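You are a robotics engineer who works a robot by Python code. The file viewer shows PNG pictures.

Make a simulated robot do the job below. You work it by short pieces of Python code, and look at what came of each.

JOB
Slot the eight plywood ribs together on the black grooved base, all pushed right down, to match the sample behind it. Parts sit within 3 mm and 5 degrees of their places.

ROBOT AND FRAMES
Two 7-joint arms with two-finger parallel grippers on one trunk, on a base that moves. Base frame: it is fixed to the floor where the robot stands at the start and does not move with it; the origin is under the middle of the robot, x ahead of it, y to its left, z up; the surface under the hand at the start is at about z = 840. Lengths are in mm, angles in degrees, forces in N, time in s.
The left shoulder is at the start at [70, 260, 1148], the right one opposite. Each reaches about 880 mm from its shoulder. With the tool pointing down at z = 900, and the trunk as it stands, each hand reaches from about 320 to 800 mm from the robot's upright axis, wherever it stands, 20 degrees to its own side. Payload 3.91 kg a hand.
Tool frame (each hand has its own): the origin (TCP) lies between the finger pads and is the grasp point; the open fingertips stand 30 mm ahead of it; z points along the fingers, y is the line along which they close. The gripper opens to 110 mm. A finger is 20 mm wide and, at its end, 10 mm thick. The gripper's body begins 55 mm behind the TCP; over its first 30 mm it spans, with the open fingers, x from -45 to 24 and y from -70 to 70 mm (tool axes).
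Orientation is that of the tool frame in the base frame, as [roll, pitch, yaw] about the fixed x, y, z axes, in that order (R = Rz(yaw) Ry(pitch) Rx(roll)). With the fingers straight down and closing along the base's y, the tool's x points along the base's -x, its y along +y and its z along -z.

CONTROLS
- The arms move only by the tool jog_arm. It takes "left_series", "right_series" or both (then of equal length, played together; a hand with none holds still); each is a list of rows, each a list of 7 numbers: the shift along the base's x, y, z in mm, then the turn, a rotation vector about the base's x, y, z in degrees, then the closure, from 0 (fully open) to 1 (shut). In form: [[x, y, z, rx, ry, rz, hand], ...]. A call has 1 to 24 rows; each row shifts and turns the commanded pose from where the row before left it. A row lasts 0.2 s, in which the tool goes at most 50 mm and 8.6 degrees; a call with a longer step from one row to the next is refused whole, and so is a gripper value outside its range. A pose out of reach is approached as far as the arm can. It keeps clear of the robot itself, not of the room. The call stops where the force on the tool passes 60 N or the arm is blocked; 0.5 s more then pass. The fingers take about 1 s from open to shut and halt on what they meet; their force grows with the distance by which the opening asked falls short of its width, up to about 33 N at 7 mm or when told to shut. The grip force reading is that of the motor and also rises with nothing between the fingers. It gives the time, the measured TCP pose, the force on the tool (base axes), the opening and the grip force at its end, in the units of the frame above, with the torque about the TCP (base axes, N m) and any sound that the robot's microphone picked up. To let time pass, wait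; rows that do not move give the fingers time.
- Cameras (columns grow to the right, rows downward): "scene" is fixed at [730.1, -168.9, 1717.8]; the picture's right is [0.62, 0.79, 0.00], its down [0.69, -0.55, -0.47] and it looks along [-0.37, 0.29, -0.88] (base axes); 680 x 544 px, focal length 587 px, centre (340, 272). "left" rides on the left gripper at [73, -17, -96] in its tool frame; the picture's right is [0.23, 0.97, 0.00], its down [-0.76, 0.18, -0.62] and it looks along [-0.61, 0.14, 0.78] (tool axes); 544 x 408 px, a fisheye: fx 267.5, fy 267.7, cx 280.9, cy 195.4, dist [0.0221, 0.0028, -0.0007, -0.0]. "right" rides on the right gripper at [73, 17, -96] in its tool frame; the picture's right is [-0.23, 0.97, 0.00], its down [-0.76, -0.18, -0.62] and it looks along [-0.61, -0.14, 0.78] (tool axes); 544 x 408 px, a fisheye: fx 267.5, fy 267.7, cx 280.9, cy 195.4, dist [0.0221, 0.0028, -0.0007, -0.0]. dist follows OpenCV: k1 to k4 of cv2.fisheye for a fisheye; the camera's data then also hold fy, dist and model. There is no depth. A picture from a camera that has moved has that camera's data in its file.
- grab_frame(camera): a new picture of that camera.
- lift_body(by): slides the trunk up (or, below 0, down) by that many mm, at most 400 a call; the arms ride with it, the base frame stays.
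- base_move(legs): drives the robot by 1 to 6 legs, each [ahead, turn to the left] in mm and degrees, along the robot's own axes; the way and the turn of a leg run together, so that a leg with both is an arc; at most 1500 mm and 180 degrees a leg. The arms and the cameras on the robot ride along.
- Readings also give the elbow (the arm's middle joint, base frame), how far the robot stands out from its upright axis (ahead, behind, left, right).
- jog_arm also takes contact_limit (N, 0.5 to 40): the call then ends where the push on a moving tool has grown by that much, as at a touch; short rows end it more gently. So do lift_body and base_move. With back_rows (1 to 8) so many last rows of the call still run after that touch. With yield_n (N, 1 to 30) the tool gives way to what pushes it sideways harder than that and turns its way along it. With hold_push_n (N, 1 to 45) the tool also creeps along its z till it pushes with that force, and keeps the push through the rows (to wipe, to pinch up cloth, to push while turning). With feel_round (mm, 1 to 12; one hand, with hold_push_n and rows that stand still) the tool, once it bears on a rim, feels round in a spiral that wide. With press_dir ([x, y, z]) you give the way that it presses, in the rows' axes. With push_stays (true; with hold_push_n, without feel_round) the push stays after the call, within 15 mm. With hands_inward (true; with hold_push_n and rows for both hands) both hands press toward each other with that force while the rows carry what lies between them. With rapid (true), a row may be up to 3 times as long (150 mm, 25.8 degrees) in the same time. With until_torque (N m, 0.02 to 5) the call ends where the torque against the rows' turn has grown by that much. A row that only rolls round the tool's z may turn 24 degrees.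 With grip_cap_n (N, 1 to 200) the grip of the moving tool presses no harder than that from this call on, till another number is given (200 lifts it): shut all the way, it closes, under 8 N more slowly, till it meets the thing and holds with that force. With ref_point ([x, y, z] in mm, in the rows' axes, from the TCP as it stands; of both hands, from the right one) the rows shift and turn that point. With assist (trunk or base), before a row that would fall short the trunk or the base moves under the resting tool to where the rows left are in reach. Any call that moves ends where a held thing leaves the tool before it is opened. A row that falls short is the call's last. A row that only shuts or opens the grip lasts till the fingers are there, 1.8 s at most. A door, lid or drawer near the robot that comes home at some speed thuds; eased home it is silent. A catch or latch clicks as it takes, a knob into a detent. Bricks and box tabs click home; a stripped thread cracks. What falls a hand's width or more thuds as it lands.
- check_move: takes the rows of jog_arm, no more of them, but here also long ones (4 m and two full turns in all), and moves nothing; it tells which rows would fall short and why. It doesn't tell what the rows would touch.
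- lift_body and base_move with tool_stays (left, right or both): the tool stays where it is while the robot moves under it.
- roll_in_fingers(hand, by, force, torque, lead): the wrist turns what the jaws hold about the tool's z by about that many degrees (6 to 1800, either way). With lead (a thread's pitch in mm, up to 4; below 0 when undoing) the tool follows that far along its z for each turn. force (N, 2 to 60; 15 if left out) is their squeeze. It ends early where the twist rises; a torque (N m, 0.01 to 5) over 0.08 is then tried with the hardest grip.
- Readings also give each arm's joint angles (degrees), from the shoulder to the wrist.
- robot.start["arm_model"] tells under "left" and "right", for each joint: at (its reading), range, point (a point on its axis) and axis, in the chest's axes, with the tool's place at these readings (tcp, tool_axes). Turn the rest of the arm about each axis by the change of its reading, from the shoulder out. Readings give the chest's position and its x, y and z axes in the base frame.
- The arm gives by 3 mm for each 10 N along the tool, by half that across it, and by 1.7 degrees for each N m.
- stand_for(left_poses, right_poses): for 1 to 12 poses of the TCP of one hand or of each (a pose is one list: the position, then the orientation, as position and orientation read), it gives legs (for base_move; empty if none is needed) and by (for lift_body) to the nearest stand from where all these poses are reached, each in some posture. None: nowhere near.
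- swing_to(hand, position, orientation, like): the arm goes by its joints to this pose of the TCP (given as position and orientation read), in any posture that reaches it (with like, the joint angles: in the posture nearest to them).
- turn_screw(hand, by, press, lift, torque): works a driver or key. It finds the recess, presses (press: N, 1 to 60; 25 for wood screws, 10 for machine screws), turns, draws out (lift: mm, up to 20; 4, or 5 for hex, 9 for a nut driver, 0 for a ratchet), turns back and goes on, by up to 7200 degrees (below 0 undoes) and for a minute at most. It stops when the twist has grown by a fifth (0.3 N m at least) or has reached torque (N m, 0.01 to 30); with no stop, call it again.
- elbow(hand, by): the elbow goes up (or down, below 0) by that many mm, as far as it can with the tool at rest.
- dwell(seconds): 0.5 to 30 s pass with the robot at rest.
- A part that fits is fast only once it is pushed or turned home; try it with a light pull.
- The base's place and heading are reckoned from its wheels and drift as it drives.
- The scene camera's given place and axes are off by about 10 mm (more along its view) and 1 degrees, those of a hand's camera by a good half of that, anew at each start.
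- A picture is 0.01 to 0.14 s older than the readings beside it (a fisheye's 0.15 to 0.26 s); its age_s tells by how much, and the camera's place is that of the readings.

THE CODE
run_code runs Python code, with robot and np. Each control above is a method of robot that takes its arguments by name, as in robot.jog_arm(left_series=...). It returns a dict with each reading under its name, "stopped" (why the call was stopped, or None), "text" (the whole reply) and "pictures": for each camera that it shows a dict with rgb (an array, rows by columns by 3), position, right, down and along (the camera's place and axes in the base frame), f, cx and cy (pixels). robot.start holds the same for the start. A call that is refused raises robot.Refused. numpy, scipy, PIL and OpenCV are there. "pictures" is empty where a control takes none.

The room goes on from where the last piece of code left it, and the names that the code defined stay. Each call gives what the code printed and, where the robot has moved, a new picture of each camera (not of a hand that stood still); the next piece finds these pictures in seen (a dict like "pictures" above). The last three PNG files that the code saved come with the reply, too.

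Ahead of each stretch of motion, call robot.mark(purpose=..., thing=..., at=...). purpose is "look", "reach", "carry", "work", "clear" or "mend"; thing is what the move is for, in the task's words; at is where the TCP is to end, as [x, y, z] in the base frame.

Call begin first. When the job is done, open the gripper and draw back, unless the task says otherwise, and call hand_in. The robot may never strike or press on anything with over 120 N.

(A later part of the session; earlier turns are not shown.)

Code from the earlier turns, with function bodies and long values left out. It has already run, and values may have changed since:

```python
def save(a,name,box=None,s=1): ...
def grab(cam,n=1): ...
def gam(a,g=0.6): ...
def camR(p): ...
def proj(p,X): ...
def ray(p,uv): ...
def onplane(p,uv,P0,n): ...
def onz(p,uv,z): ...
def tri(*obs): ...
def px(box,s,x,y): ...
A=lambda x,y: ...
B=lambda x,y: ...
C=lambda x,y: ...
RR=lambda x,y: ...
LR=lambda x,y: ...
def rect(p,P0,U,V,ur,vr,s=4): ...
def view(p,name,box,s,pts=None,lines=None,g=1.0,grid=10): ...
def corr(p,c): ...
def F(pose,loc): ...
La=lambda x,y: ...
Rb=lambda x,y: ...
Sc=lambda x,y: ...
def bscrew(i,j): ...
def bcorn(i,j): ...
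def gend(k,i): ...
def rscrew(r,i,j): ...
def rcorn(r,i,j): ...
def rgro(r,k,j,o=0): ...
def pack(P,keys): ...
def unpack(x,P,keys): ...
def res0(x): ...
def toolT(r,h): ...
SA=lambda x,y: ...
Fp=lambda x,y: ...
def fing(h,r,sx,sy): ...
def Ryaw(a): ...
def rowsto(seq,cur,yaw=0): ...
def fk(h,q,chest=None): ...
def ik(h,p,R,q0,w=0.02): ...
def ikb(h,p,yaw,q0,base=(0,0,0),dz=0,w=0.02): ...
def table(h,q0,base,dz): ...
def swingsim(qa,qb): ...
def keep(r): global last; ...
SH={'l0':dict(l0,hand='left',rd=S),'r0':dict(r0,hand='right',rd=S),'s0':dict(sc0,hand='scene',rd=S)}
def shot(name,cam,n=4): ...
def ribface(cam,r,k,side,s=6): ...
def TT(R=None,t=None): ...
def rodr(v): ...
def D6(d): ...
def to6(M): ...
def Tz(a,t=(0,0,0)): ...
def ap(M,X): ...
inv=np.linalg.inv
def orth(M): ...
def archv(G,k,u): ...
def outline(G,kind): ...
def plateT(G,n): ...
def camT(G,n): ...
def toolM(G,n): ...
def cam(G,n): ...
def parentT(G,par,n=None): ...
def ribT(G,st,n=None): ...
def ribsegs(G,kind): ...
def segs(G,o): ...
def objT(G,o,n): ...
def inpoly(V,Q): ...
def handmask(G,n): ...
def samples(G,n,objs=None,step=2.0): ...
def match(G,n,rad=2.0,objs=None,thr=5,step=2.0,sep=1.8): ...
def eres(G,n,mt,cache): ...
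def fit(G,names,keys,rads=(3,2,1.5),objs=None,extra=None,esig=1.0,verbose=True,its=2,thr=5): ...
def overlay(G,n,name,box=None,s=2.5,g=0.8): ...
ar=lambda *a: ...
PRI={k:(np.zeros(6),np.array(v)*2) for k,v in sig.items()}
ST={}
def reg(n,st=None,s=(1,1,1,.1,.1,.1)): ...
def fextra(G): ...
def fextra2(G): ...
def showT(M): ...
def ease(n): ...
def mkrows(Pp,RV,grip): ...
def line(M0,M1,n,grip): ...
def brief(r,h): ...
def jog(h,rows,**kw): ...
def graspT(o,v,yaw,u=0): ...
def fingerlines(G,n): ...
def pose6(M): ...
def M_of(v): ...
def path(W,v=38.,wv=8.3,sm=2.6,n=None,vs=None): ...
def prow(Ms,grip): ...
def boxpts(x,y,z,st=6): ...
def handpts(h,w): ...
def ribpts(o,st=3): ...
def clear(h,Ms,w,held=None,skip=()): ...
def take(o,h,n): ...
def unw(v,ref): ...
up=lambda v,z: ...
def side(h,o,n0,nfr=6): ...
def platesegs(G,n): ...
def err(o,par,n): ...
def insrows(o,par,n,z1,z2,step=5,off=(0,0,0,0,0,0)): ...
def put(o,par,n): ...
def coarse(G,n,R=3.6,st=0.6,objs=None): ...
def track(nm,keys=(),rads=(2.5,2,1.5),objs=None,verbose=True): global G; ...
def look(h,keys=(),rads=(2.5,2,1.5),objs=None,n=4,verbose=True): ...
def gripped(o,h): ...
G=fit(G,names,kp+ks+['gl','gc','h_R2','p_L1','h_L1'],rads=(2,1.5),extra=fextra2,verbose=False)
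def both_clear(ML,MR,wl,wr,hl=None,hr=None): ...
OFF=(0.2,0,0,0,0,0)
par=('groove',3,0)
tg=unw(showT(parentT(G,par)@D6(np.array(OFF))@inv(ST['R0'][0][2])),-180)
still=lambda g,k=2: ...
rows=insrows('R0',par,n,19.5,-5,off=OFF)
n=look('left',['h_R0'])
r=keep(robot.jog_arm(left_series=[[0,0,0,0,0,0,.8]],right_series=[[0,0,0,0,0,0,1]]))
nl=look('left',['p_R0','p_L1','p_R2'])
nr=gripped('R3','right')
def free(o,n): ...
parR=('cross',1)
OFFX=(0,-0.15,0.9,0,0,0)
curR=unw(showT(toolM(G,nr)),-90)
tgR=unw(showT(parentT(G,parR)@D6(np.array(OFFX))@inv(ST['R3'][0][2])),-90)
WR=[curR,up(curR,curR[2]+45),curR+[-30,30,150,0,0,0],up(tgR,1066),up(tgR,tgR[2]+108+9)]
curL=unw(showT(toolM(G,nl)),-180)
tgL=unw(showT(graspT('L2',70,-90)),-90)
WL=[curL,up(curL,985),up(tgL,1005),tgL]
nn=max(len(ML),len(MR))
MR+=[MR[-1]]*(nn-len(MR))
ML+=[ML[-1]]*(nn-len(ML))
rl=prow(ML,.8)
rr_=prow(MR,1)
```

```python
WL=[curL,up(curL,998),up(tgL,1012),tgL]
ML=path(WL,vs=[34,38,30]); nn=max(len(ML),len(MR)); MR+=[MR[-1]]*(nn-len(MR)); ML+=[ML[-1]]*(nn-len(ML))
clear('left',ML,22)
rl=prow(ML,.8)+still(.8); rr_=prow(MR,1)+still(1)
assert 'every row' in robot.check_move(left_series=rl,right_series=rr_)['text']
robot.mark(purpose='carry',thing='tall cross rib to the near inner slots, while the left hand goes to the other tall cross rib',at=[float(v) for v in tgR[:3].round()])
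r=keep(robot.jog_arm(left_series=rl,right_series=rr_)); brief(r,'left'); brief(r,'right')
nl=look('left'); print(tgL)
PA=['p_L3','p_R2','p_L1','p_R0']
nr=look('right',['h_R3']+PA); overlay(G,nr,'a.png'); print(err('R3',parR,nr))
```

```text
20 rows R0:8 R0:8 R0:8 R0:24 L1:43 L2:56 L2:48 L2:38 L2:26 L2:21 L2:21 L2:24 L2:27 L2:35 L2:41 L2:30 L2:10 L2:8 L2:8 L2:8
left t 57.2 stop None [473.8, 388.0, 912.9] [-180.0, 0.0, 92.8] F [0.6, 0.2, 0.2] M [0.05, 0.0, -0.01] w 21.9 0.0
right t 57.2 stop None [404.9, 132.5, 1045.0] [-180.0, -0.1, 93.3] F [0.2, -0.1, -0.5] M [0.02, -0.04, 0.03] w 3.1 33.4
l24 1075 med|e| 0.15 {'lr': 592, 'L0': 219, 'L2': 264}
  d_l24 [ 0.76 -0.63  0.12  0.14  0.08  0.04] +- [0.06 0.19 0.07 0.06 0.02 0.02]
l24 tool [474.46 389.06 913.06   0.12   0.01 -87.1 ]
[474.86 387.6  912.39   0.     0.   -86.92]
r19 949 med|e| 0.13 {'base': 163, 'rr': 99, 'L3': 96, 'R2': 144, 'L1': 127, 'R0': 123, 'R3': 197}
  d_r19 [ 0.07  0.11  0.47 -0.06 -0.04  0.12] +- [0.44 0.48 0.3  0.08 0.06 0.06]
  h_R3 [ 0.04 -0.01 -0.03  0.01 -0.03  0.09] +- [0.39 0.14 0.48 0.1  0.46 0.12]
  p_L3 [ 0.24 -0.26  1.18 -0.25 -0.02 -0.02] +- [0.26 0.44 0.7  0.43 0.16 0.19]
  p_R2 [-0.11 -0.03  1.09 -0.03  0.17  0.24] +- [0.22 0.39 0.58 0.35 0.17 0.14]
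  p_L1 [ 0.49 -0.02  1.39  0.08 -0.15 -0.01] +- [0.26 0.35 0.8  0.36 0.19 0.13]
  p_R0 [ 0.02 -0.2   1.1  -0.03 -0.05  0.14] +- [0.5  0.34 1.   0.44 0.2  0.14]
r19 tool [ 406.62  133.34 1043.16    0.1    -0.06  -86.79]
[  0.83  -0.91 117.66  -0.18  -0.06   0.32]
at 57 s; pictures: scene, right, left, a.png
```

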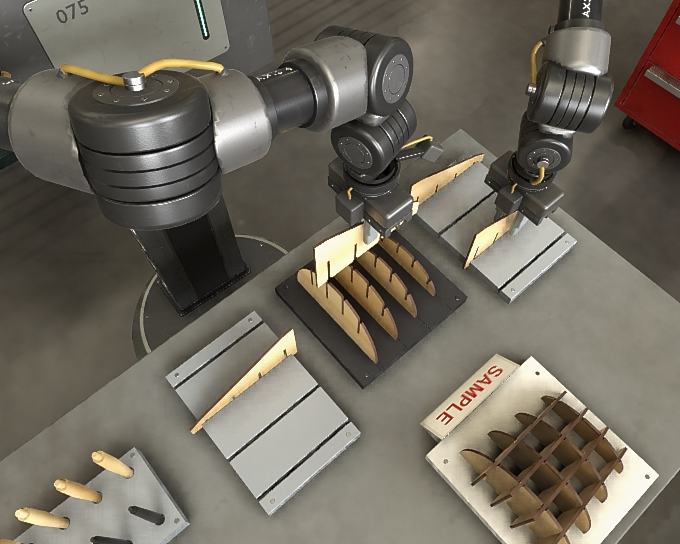

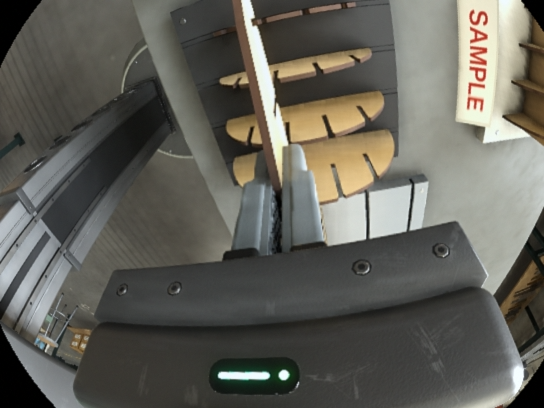

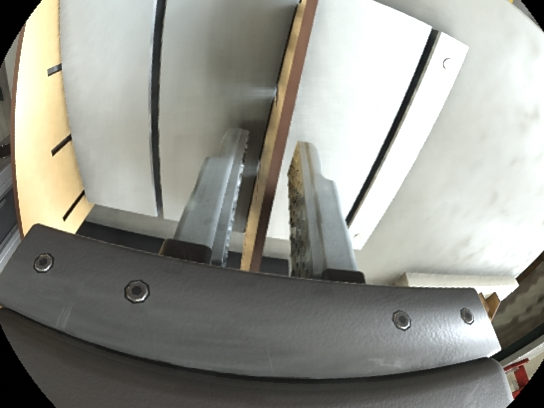

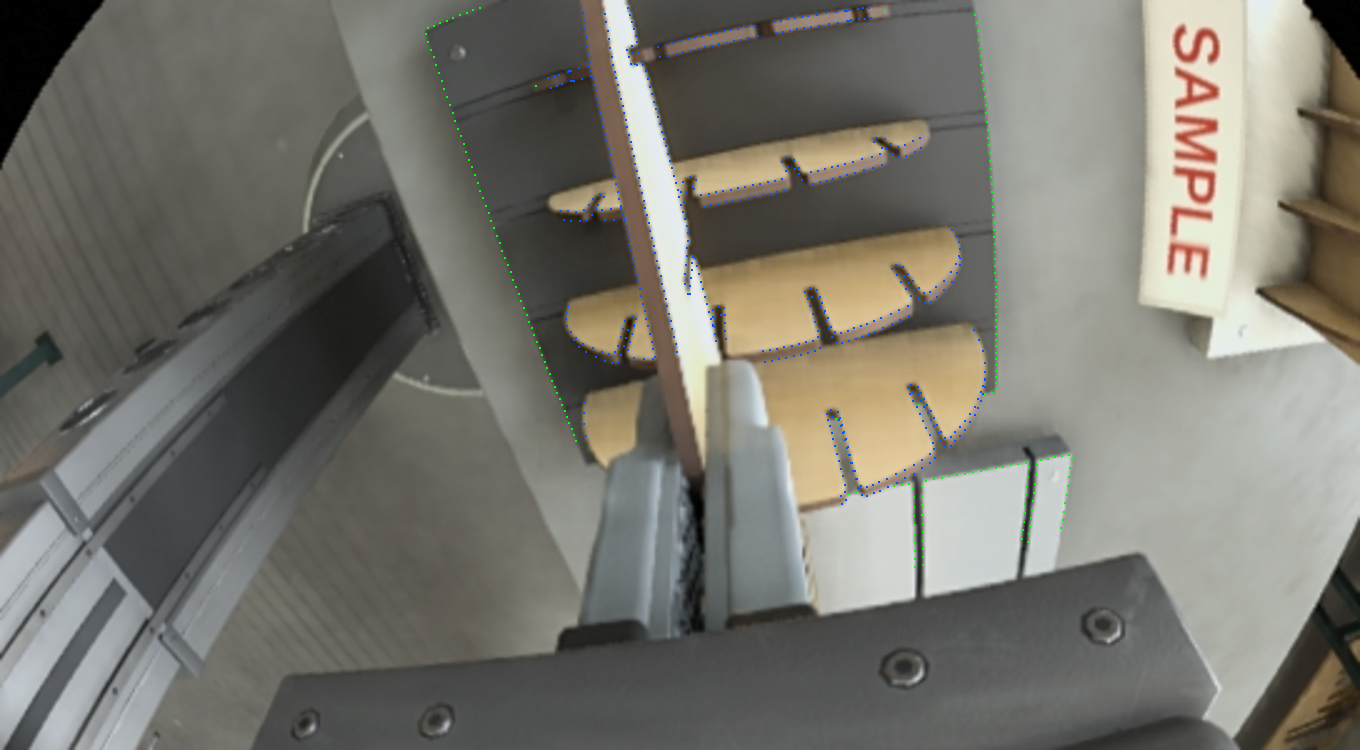

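```python
OFFX=(-0.05,-0.2,0,0,0,0)
rows=insrows('R3',parR,nr,114,60)
r=jog('right',rows+still(1),contact_limit=6)
nr=look('right',['h_R3']+PA); overlay(G,nr,'a.png'); print(err('R3',parR,nr))
b=side('scene','R3',nr); overlay(G,b,'b.png',(285,215,445,375),7)
```

```text
right t 60.2 stop None [405.0, 130.7, 985.5] [-180.0, -0.2, 92.8] F [0.0, -0.1, 0.5] M [0.0, -0.02, -0.01] w 3.1 32.8
r20 964 med|e| 0.12 {'base': 193, 'rr': 22, 'L3': 66, 'R2': 163, 'L1': 187, 'R0': 135, 'R3': 198}
  d_r20 [ 0.19 -0.06  0.67 -0.06  0.01  0.1 ] +- [0.38 0.39 0.23 0.08 0.07 0.06]
  h_R3 [ 0.03  0.04  0.02  0.01 -0.04  0.04] +- [0.4  0.13 0.48 0.1  0.46 0.12]
  p_L3 [ 0.28 -0.19  0.85 -0.01 -0.02 -0.01] +- [0.26 0.41 0.6  0.65 0.16 0.18]
  p_R2 [-0.03 -0.16  0.77  0.01  0.07  0.2 ] +- [0.18 0.34 0.38 0.32 0.14 0.14]
  p_L1 [ 0.48  0.01  0.97  0.4  -0.1  -0.  ] +- [0.19 0.3  0.51 0.28 0.17 0.11]
  p_R0 [ 0.01 -0.21  1.16 -0.18 -0.05  0.07] +- [0.49 0.3  0.99 0.35 0.2  0.12]
r20 tool [406.1  131.59 985.66   0.06   0.03 -87.32]
[-0.94 -0.16 60.21 -0.09 -0.03 -0.26]
at 60 s; pictures: scene, right, a.png, b.png
```

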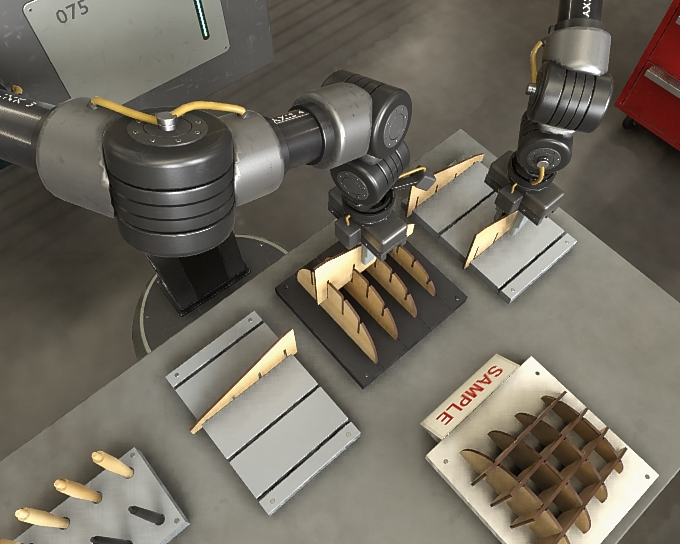

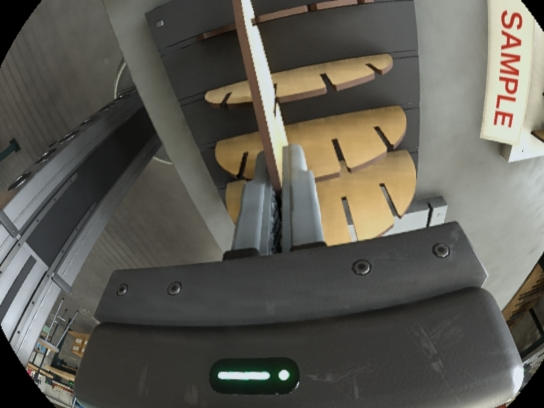

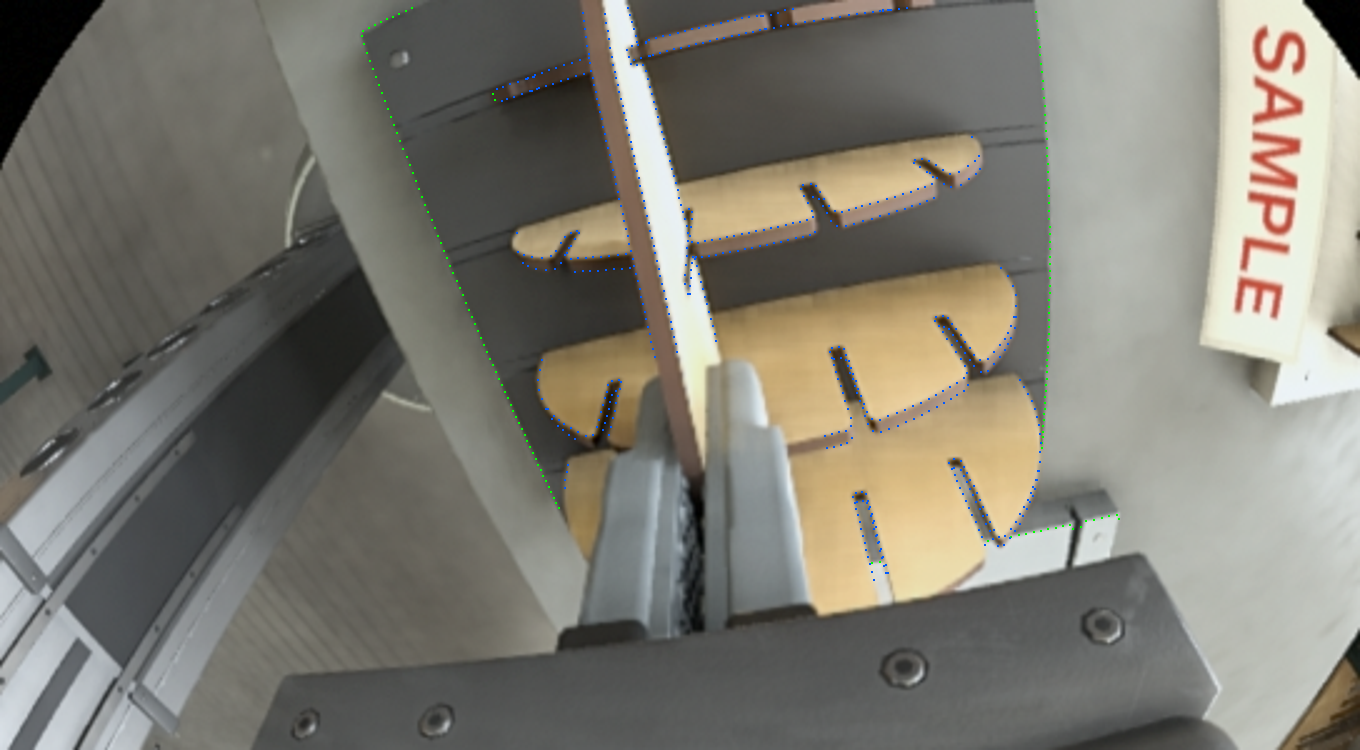

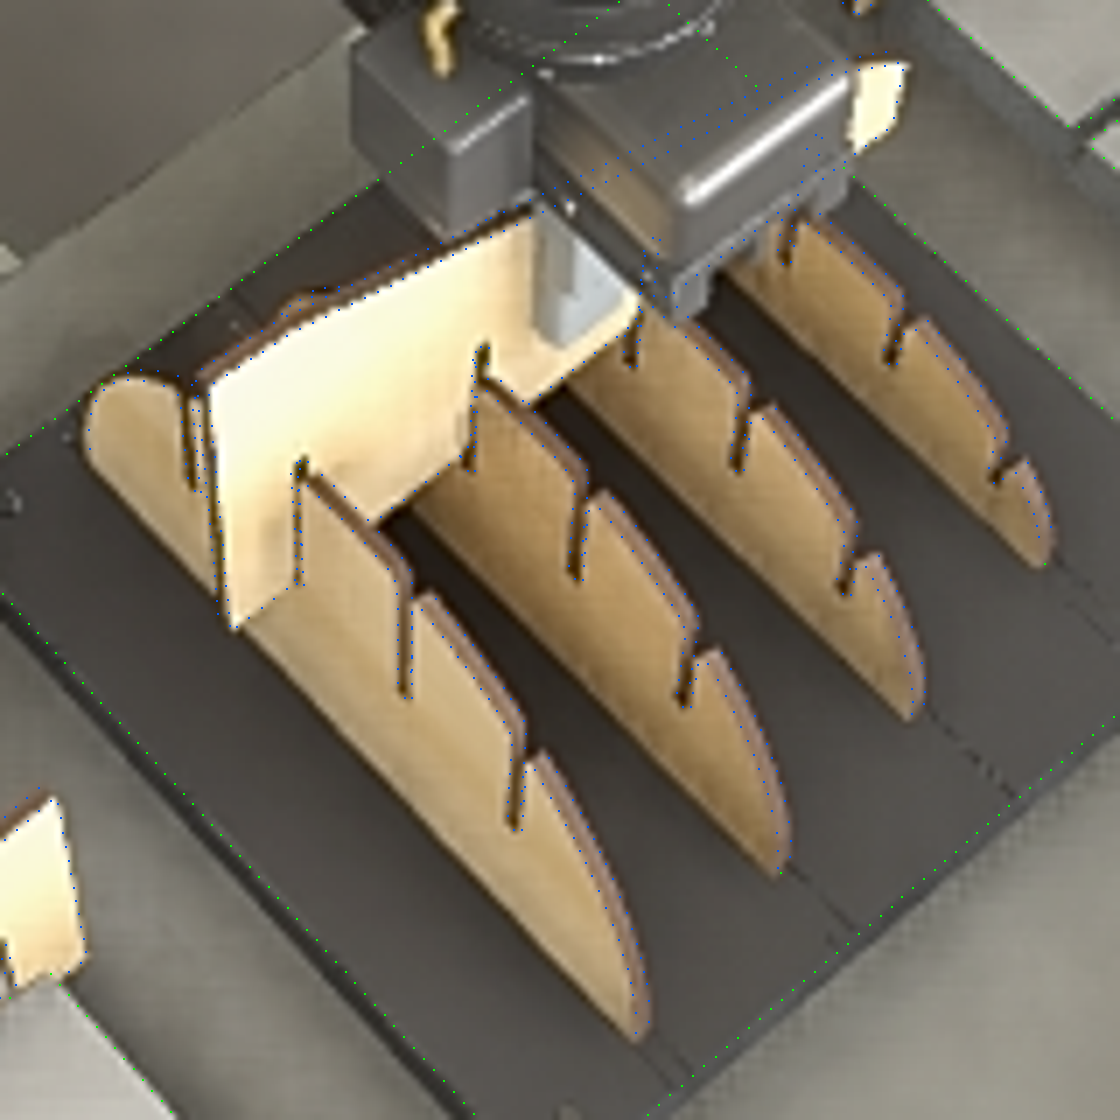

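```python
def part(o,par,n,off,k=0.5):
    e=err(o,par,n); f=np.array(off,float)+(e-np.array(off,float))*(1-np.asarray(k)); f[2]=0; return f
rows=insrows('R3',parR,nr,57,-5,off=part('R3',parR,nr,OFFX,0.6))
robot.mark(purpose='work',thing='push the tall cross rib right down',at=[406,132,926])
r=jog('right',rows,contact_limit=12)
nr=look('right',['h_R3']+PA); overlay(G,nr,'a.png'); print(err('R3',parR,nr))
```

```text
right t 63.8 stop stopped in row 14 (right hand): the force on the tool changed by as much as was asked; the commanded pose now lies on the row's line, as far along as the tool got [404.4, 130.9, 926.9] [-179.7, 0.0, 92.8] F [1.3, -0.3, 0.4] M [0.02, -0.04, 0.0] w 3.1 32.8
r21 1070 med|e| 0.14 {'base': 241, 'L3': 10, 'R2': 144, 'L1': 295, 'R0': 196, 'R3': 184}
  d_r21 [ 0.95 -1.74  0.74  0.02 -0.    0.07] +- [0.33 0.28 0.14 0.07 0.07 0.06]
  h_R3 [ 0.11  0.08  0.07  0.08 -0.05  0.09] +- [0.34 0.17 0.48 0.11 0.47 0.15]
  p_L3 [ 0.36 -0.3   1.05 -0.15 -0.02 -0.  ] +- [0.37 0.47 0.97 1.42 0.2  0.2 ]
  p_R2 [-0.25 -0.47  0.5   0.25  0.11  0.13] +- [0.17 0.32 0.25 0.43 0.15 0.16]
  p_L1 [ 0.3   0.38  0.56 -0.26 -0.05  0.04] +- [0.16 0.22 0.24 0.21 0.13 0.09]
  p_R0 [ 0.02 -0.15  1.56 -0.72 -0.05  0.05] +- [0.49 0.23 0.93 0.24 0.2  0.08]
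r21 tool [406.45 133.18 925.56   0.05   0.39 -87.32]
[ 0.73 -0.1   0.16  0.35 -0.06 -0.21]
at 64 s; pictures: scene, right, a.png
```

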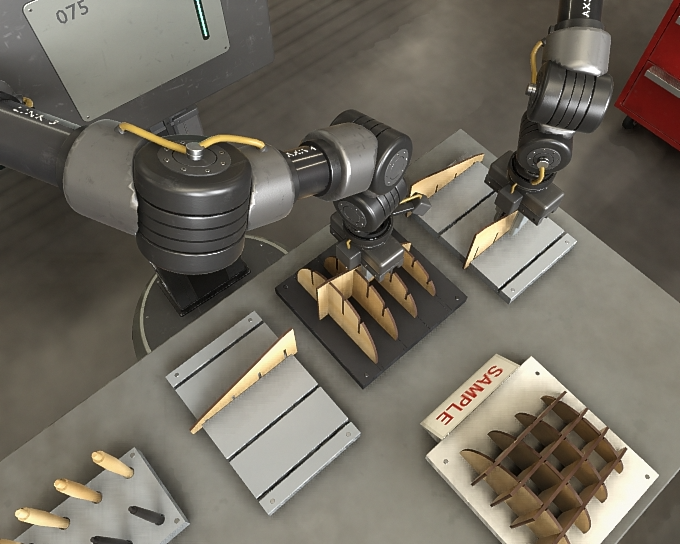

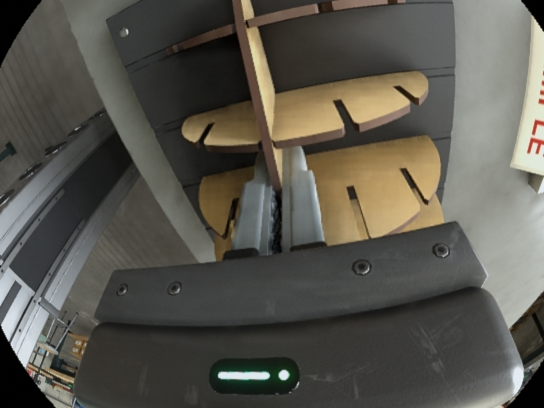

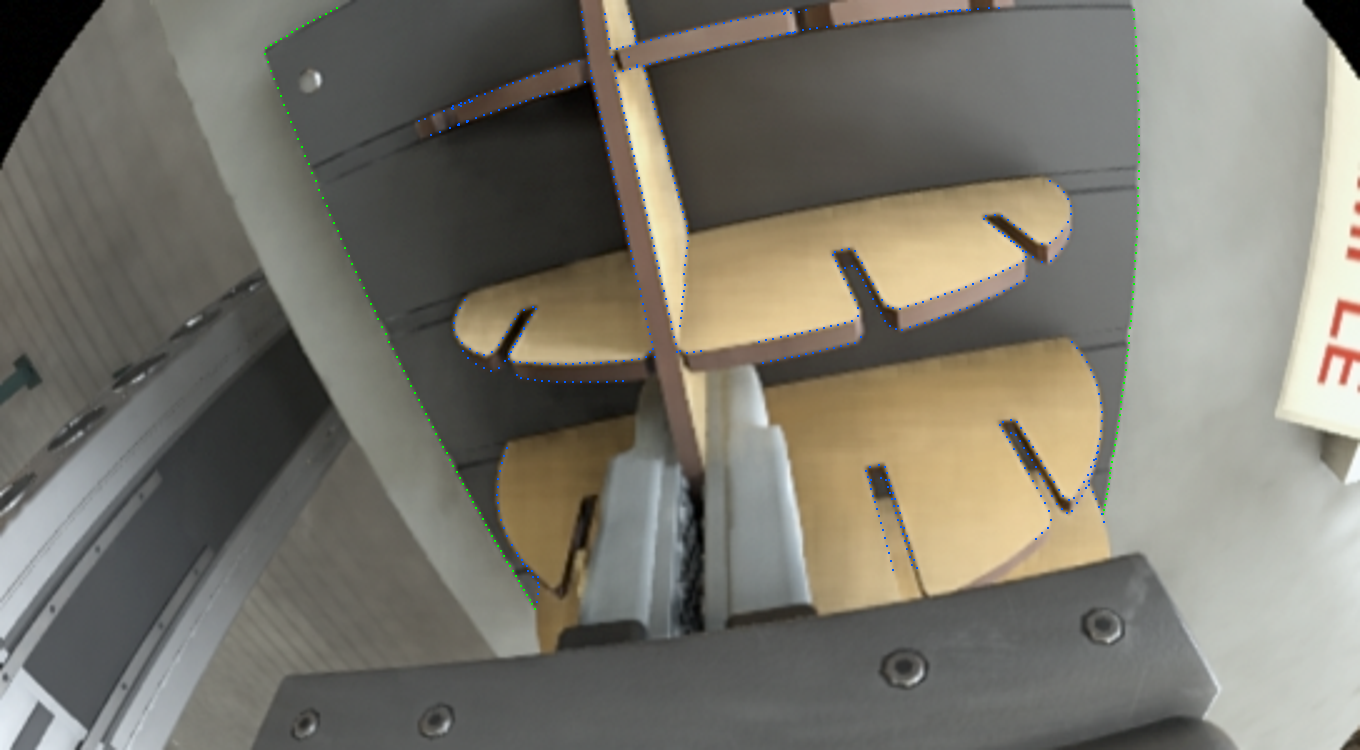

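```python
put('R3',parR,'r21'); PRI['p_R3']=(ar(0,-.1,.2,0,0,0),[1,.4,1,.6,.2,.3])
for o in('L3','R2','L1','R0'): PRI['p_'+o]=(ar(-.15 if o=='R2' else .15,0,.8,0,0,0),[.3,.25,.3,.6,.05,.12])
robot.mark(purpose='clear',thing='let go of the tall cross rib, while the left hand grips the other',at=[406,133,926])
r=keep(robot.jog_arm(left_series=[[0,0,0,0,0,0,1]],right_series=[[0,0,0,0,0,0,.82]])); brief(r,'left'); brief(r,'right')
nl=gripped('L2','left'); nr=look('right',PA+['p_R3'])
NRM={'left':(0.15,-0.2,-0.17),'right':(-0.1,0.05,-0.38)}
def settle(o,h):
    H=ST[o][0][2].copy(); a,b,d=NRM[h]; nn=np.array([a/57.3,-1,b/57.3]); nn/=np.linalg.norm(nn)
    H=TT(rodr(np.degrees(np.cross(H[:3,1],nn))))@H; H[:3,3]+=nn*(inv(H)[1,3]-d)
    ST[o]=(('hand',h,H),ST[o][1])
settle('L2','left')
parL=('cross',2)
curL=unw(showT(toolM(G,nl)),-90); tgL=unw(showT(parentT(G,parL)@D6(np.array(OFFX))@inv(ST['L2'][0][2])),-90); print(curL,tgL)
WL=[curL,up(curL,curL[2]+45),curL+[-5,-50,150,0,0,0],up(tgL,1066),up(tgL,tgL[2]+109+9)]
curR=unw(showT(toolM(G,nr)),-90); tgR=unw(showT(graspT('R1',56,-90)),-90)
WR=[curR,up(curR,1022),np.r_[curR[0]+12,10,1022,tgR[3:]],up(tgR,975),tgR]
ML=path(WL,vs=[20,30,30,14]); MR=path(WR,vs=[32,38,38,28]); nn=max(len(ML),len(MR)); MR+=[MR[-1]]*(nn-len(MR)); ML+=[ML[-1]]*(nn-len(ML))
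clear('left',ML,4,'L2'); clear('right',MR,20); both_clear(ML,MR,4,20,'L2')
rl=prow(ML,1)+still(1); rr_=prow(MR,.82)+still(.82)
print(robot.check_move(left_series=rl,right_series=rr_)['text'])
```

```text
left t 64.5 stop None [473.7, 388.0, 913.2] [-180.0, -0.1, 92.8] F [1.1, 0.7, 0.5] M [0.01, 0.0, 0.0] w 3.0 33.3
right t 64.5 stop None [404.1, 130.7, 926.6] [-179.7, 0.0, 92.8] F [0.4, 0.6, 0.3] M [0.03, -0.01, -0.02] w 20.0 0.0
l25 1009 med|e| 0.15 {'lr': 655, 'L0': 219, 'L2': 135}
  d_l25 [ 0.53 -0.72  0.2   0.13  0.16  0.14] +- [0.19 0.19 0.07 0.06 0.04 0.04]
  g_L2 [ 0.04  0.04  0.03 -0.53 -0.   -0.02] +- [0.28 0.39 0.29 0.31 0.2  0.16]
l25 tool [474.32 389.14 913.29   0.13  -0.15 -87.09]
in hand [-1.7   0.37 70.89] normal [ -0.11 -57.3    0.37] lateral at TCP -0.09805380743982335
r22 1080 med|e| 0.15 {'base': 228, 'L3': 7, 'R2': 133, 'L1': 290, 'R0': 165, 'R3': 257}
  d_r22 [ 0.95 -1.72  0.31  0.08  0.06  0.14] +- [0.26 0.26 0.13 0.08 0.06 0.06]
  p_L3 [ 0.22  0.02  0.81 -0.04  0.    0.01] +- [0.25 0.24 0.3  0.59 0.05 0.12]
  p_R2 [-0.26 -0.15  0.65  0.22 -0.01  0.01] +- [0.14 0.21 0.21 0.29 0.05 0.11]
  p_L1 [ 0.32  0.11  0.66 -0.31  0.01  0.01] +- [0.13 0.17 0.19 0.18 0.05 0.07]
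  p_R0 [ 0.14 -0.05  0.85 -0.32  0.   -0.01] +- [0.3  0.19 0.3  0.24 0.05 0.08]
  p_R3 [ 0.44 -0.02  0.38  0.26 -0.   -0.21] +- [0.41 0.15 0.84 0.12 0.2  0.1 ]
r22 tool [406.43 133.28 925.45   0.08   0.3  -87.34]
[474.32 389.14 913.29   0.13  -0.15 -87.09] [441.77 136.7  926.11   0.13  -0.19 -86.81]
18 rows R0:77 R0:77 R0:76 R0:71 R0:68 R0:67 R0:72 R0:81 L1:85 L1:73 R2:64 R2:51 L3:44 L3:29 L3:23 L3:16 L3:9 L3:7
18 rows R3:7 R3:7 R3:7 R2:12 R2:27 L3:26 R3:23 R3:20 R3:30 R1:32 R1:31 R1:22 R1:8 R1:7 R1:7 R1:7 R1:7 R1:7
hands [80, 81, 85, 90, 93, 91, 93, 106, 121, 130, 135, 138, 129, 109, 82, 63, 54, 54, 54]
every row is in reach
at 65 s; pictures: scene, right, left
```

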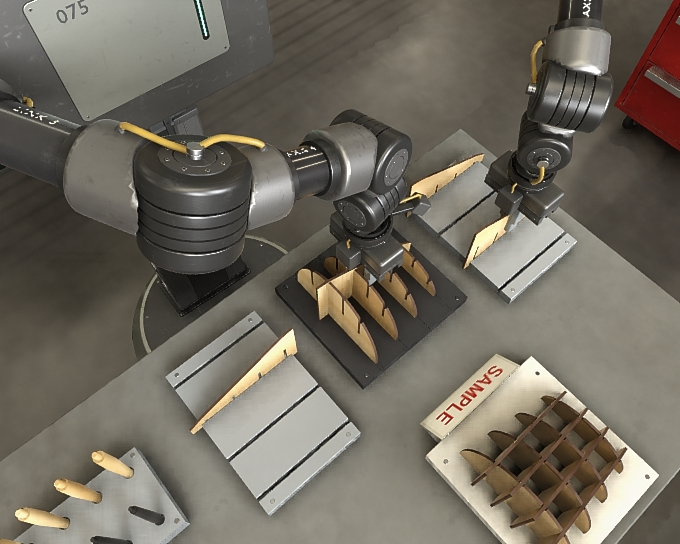

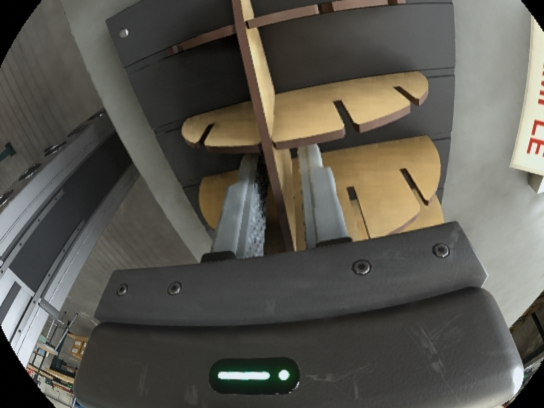

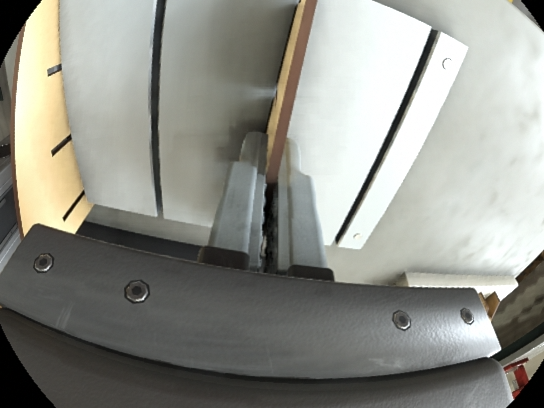

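```python
robot.mark(purpose='carry',thing='second tall cross rib to the far inner slots, while the right hand goes to a low cross rib',at=[float(v) for v in tgL[:3].round()])
r=keep(robot.jog_arm(left_series=rl,right_series=rr_)); brief(r,'left'); brief(r,'right')
nr=look('right'); print(tgR)
nl=look('left',['h_L2','p_R3']+PA); overlay(G,nl,'a.png'); print(err('L2',parL,nl))
b=side('scene','L2',nl); overlay(G,b,'b.png',(285,215,445,375),7)
```

```text
left t 68.6 stop None [440.7, 135.8, 1044.7] [-180.0, -0.1, 92.8] F [0.0, 0.4, 0.0] M [0.0, -0.01, -0.01] w 3.0 33.6
right t 68.6 stop None [430.2, -119.2, 901.0] [-179.7, -0.2, 93.3] F [0.1, 0.2, 0.1] M [-0.01, 0.0, 0.0] w 20.0 0.0
r23 1038 med|e| 0.17 {'rr': 835, 'R1': 203}
  d_r23 [ 0.53 -0.53 -0.17 -0.02 -0.06 -0.  ] +- [0.08 0.15 0.07 0.05 0.02 0.03]
r23 tool [ 431.72 -117.01  900.19    0.12    0.18  -86.79]
[ 431.86 -115.92  898.38    0.      0.    -86.92]
l26 1051 med|e| 0.12 {'base': 165, 'rr': 96, 'L3': 88, 'R2': 152, 'L1': 139, 'R0': 29, 'L2': 187, 'R3': 195}
  d_l26 [ 0.89 -0.43 -0.02 -0.    0.11 -0.02] +- [0.4  0.41 0.26 0.07 0.06 0.06]
  h_L2 [ 0.02 -0.06  0.17 -0.04 -0.1  -0.07] +- [0.47 0.13 0.48 0.09 0.49 0.13]
  p_R3 [ 0.12  0.01  0.22  0.12  0.   -0.23] +- [0.7  0.19 0.95 0.15 0.2  0.12]
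  p_L3 [ 0.09  0.03  0.81 -0.18 -0.    0.  ] +- [0.18 0.23 0.27 0.25 0.05 0.12]
  p_R2 [-0.22  0.04  0.8   0.13 -0.    0.02] +- [0.16 0.22 0.26 0.23 0.05 0.1 ]
  p_L1 [ 0.22 -0.04  0.83 -0.1   0.    0.01] +- [0.21 0.21 0.29 0.24 0.05 0.09]
  p_R0 [ 0.15  0.01  0.8  -0.09 -0.   -0.  ] +- [0.29 0.22 0.3  0.44 0.05 0.12]
l26 tool [ 442.58  135.32 1043.38    0.06   -0.04  -87.12]
[ -1.52  -0.79 117.45   0.11  -0.04  -0.38]
at 69 s; pictures: scene, right, left, a.png, b.png
```

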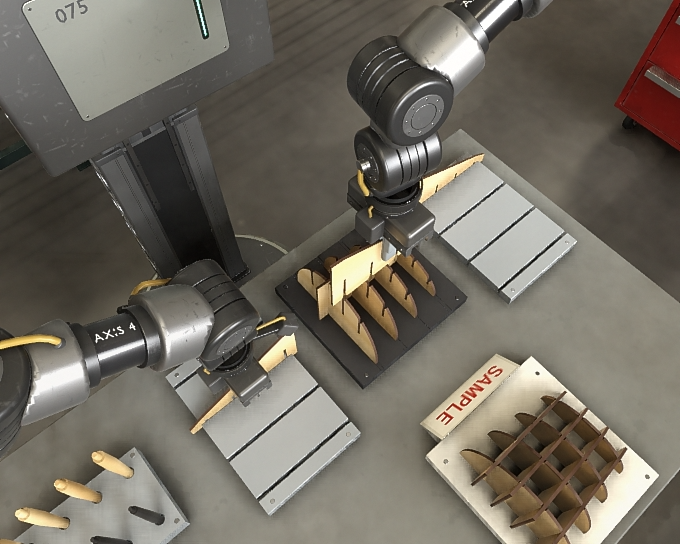

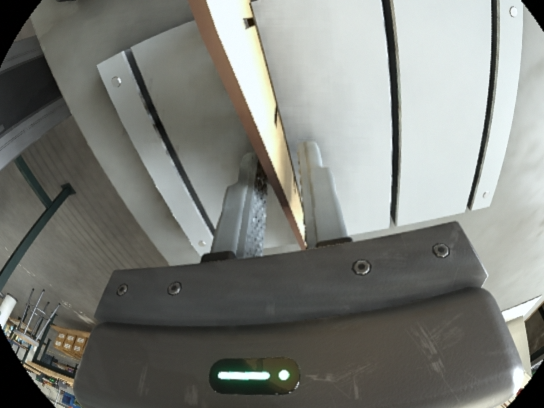

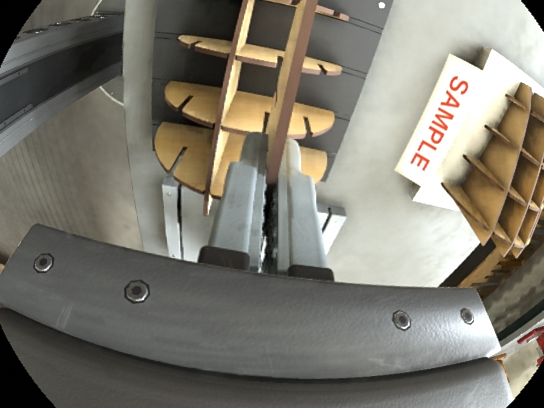

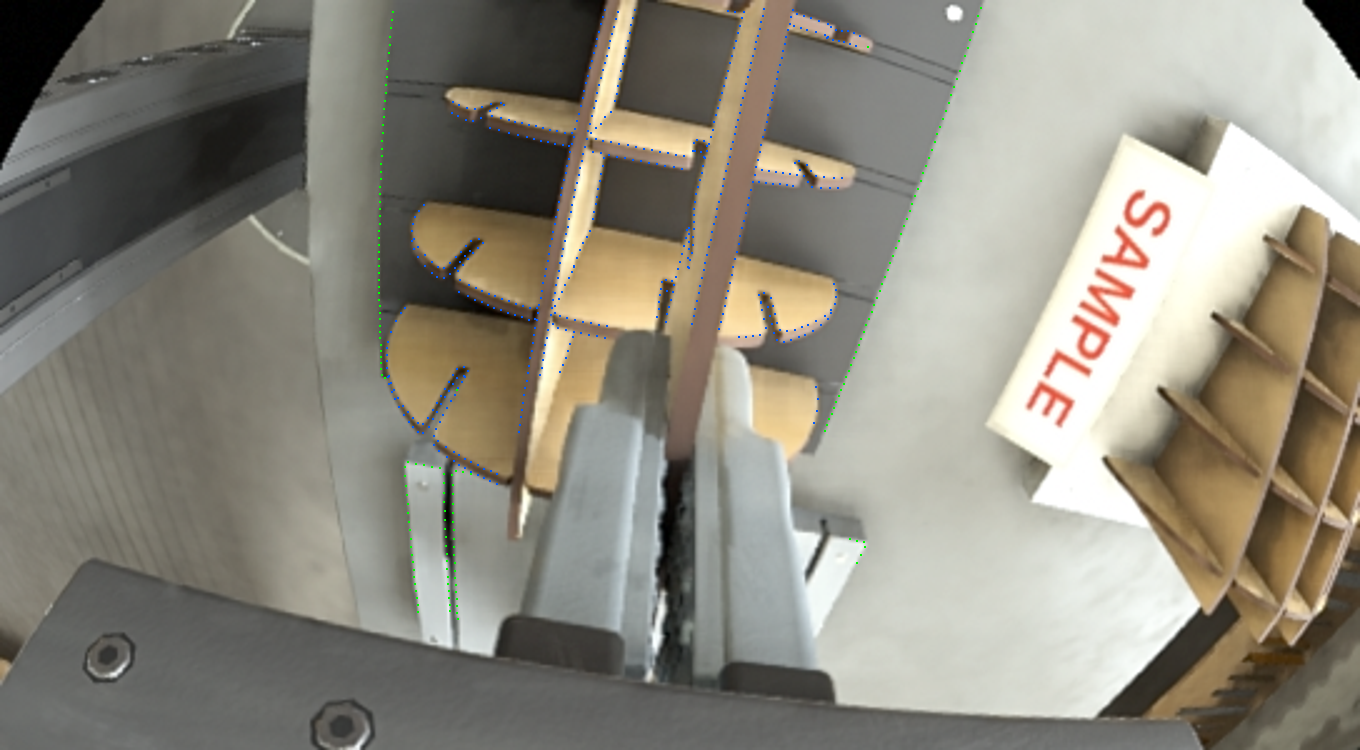

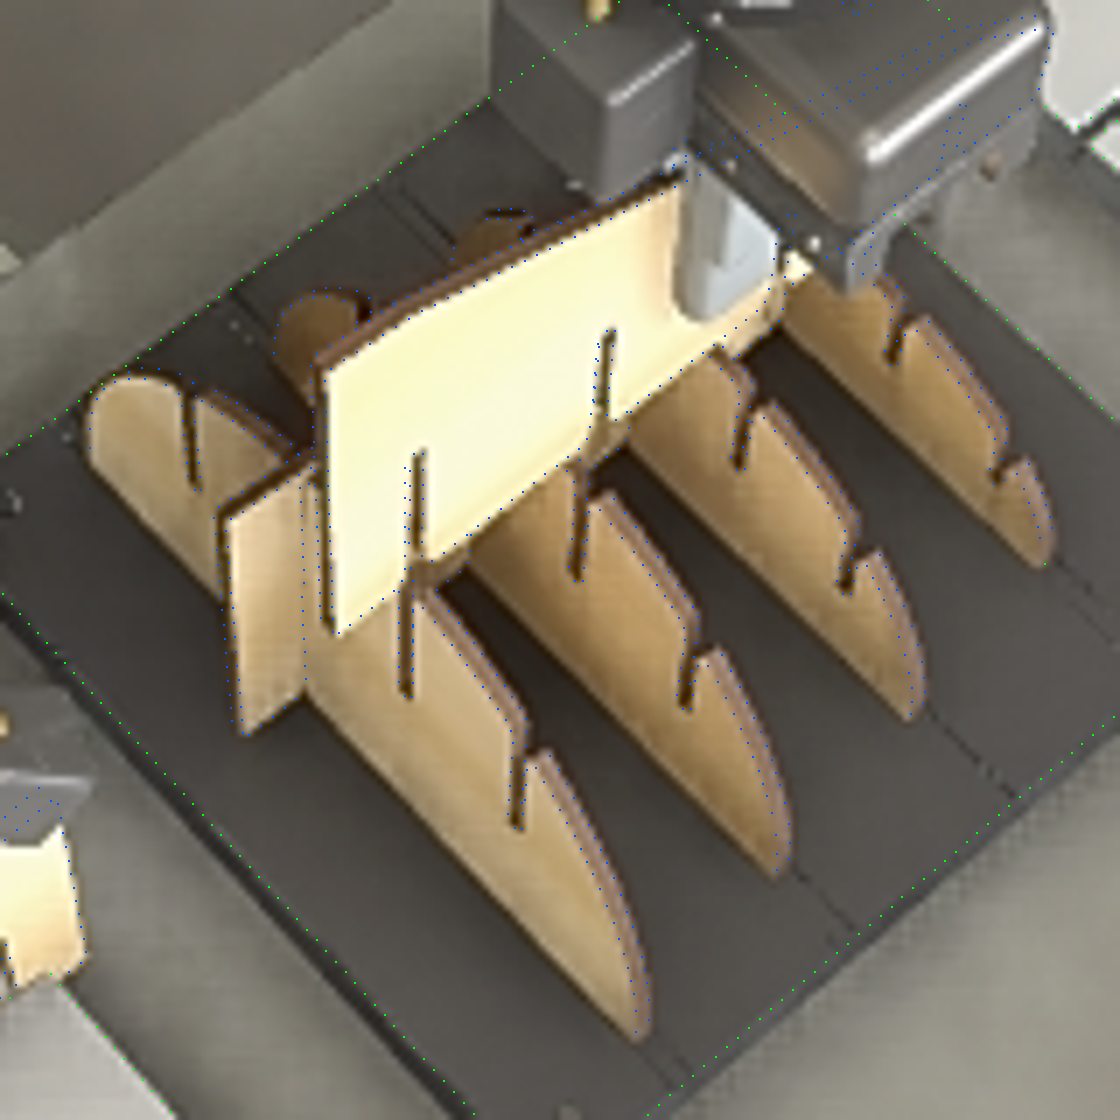

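```python
def sidecheck(b,o,par,poly):
    SH[b]['mask']=[poly]; PRI['w']=(np.zeros(6),[2,.2,.4,.1,.3,.1]); G['w']=np.zeros(6)
    G2=fit(G,[b],['w'],rads=(2,1.5),objs=[o],verbose=False,esig=.5); print('scene says',G2['w'],to6(inv(parentT(G2,par))@ribT(G2,SH[b]['st'][o])))
sidecheck(b,'L2',parL,[(352,200),(352,242),(380,244),(380,262),(450,262),(450,180)])
rows=insrows('L2',parL,nl,114,60,off=part('L2',parL,nl,OFFX,0.75))
r=jog('left',rows+still(1),contact_limit=6)
nl=look('left',['h_L2','p_R3']+PA,verbose=False); print(err('L2',parL,nl))
b=side('scene','L2',nl); sidecheck(b,'L2',parL,[(350,200),(350,256),(378,258),(378,275),(450,275),(450,180)]); overlay(G,b,'b.png',(285,215,445,375),7)
```

```text
scene says [ 0.48 -0.1  -0.06 -0.09 -0.05  0.02] [ -1.04  -0.89 117.38   0.02  -0.09  -0.36]
left t 71.6 stop None [439.6, 135.6, 986.9] [180.0, 0.0, 93.3] F [0.2, 0.3, 0.1] M [-0.01, 0.01, -0.07] w 3.0 33.5
l27 tool [441.94 137.33 986.16   0.02  -0.07 -86.69]
[ 0.46 -0.31 60.22  0.11 -0.    0.02]
scene says [ 0.6  -0.1  -0.09 -0.06  0.02 -0.  ] [ 1.06 -0.41 60.13  0.06  0.01  0.02]
at 72 s; pictures: scene, left, b.png
```

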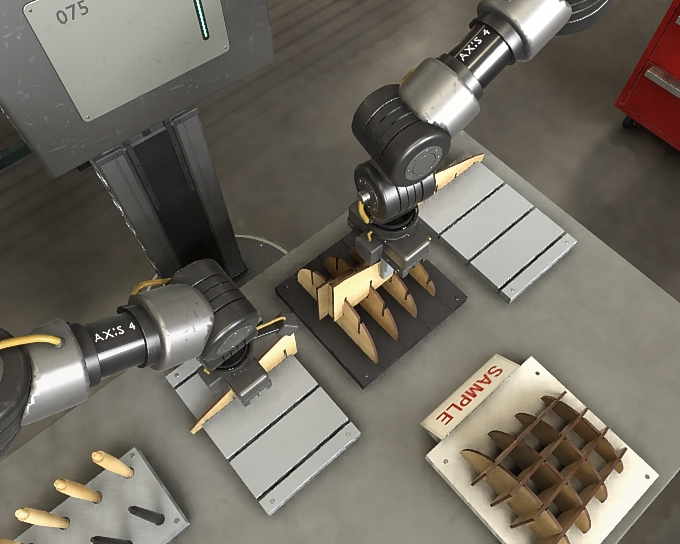

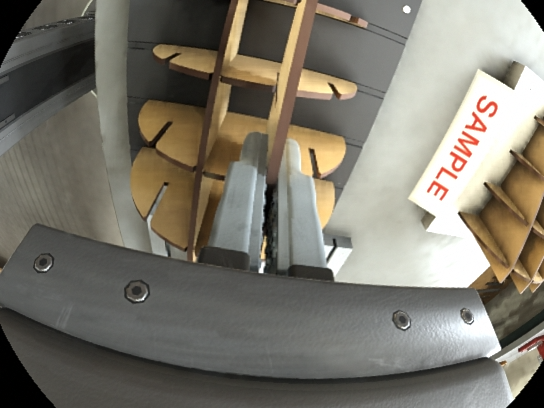

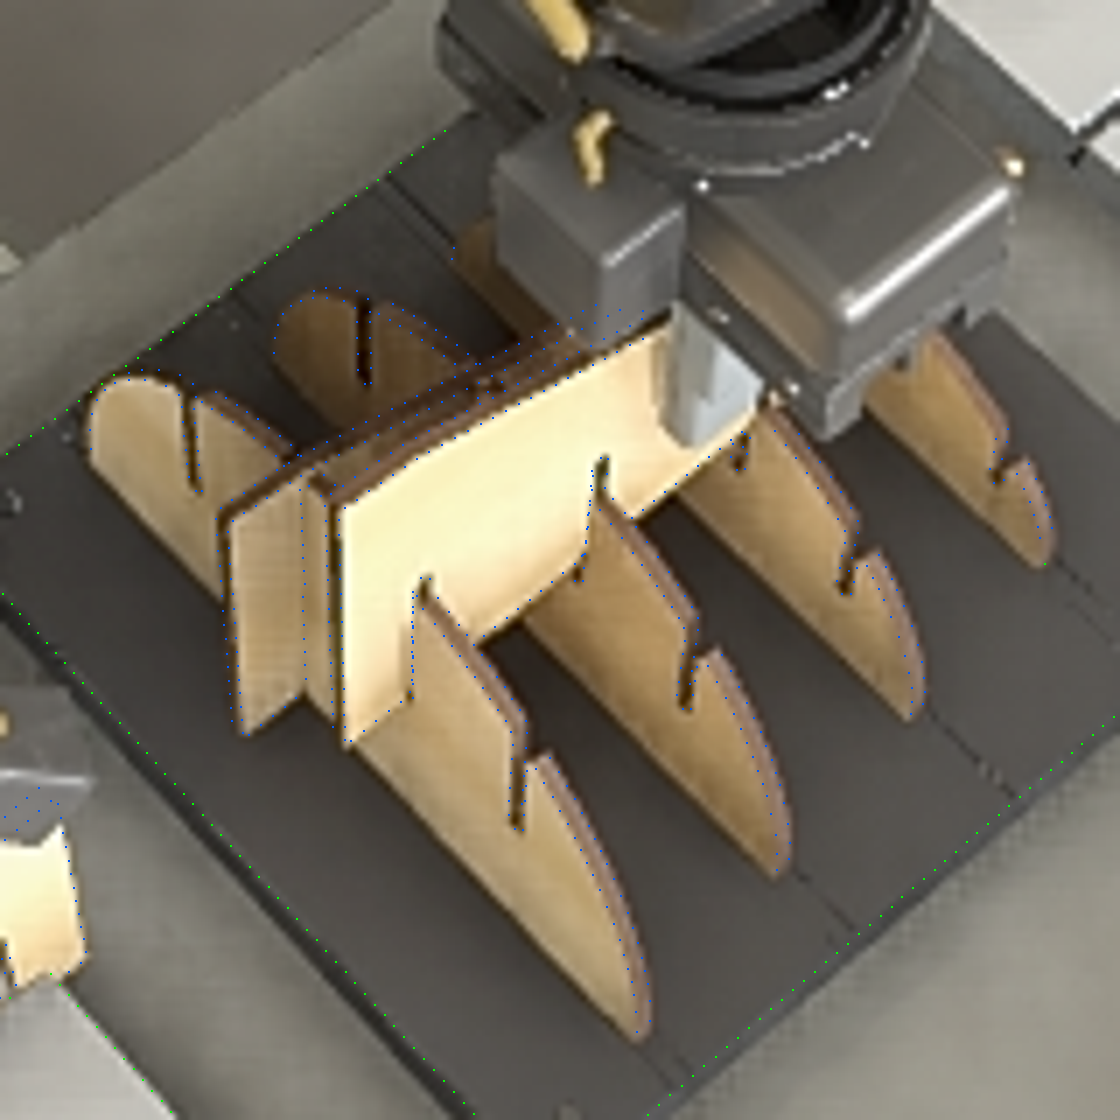

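```python
rows=insrows('L2',parL,nl,57,-5,off=part('L2',parL,nl,OFFX,[.6,.5,0,0,0,0]))
robot.mark(purpose='work',thing='push the second tall cross rib right down',at=[442,137,926])
r=jog('left',rows,contact_limit=12)
nl=look('left',['h_L2','p_R3']+PA,verbose=False); overlay(G,nl,'a.png'); print(err('L2',parL,nl))
```

```text
left t 75.3 stop stopped in row 14 (left hand): the force on the tool changed by as much as was asked; the commanded pose now lies on the row's line, as far along as the tool got [440.3, 137.0, 928.4] [179.7, -0.1, 93.2] F [0.5, 1.1, 0.3] M [0.0, -0.01, 0.02] w 3.0 33.2
l28 tool [441.65 137.12 926.16   0.06  -0.34 -86.63]
[ 0.21 -0.31  0.14 -0.15 -0.02  0.02]
at 75 s; pictures: scene, left, a.png
```

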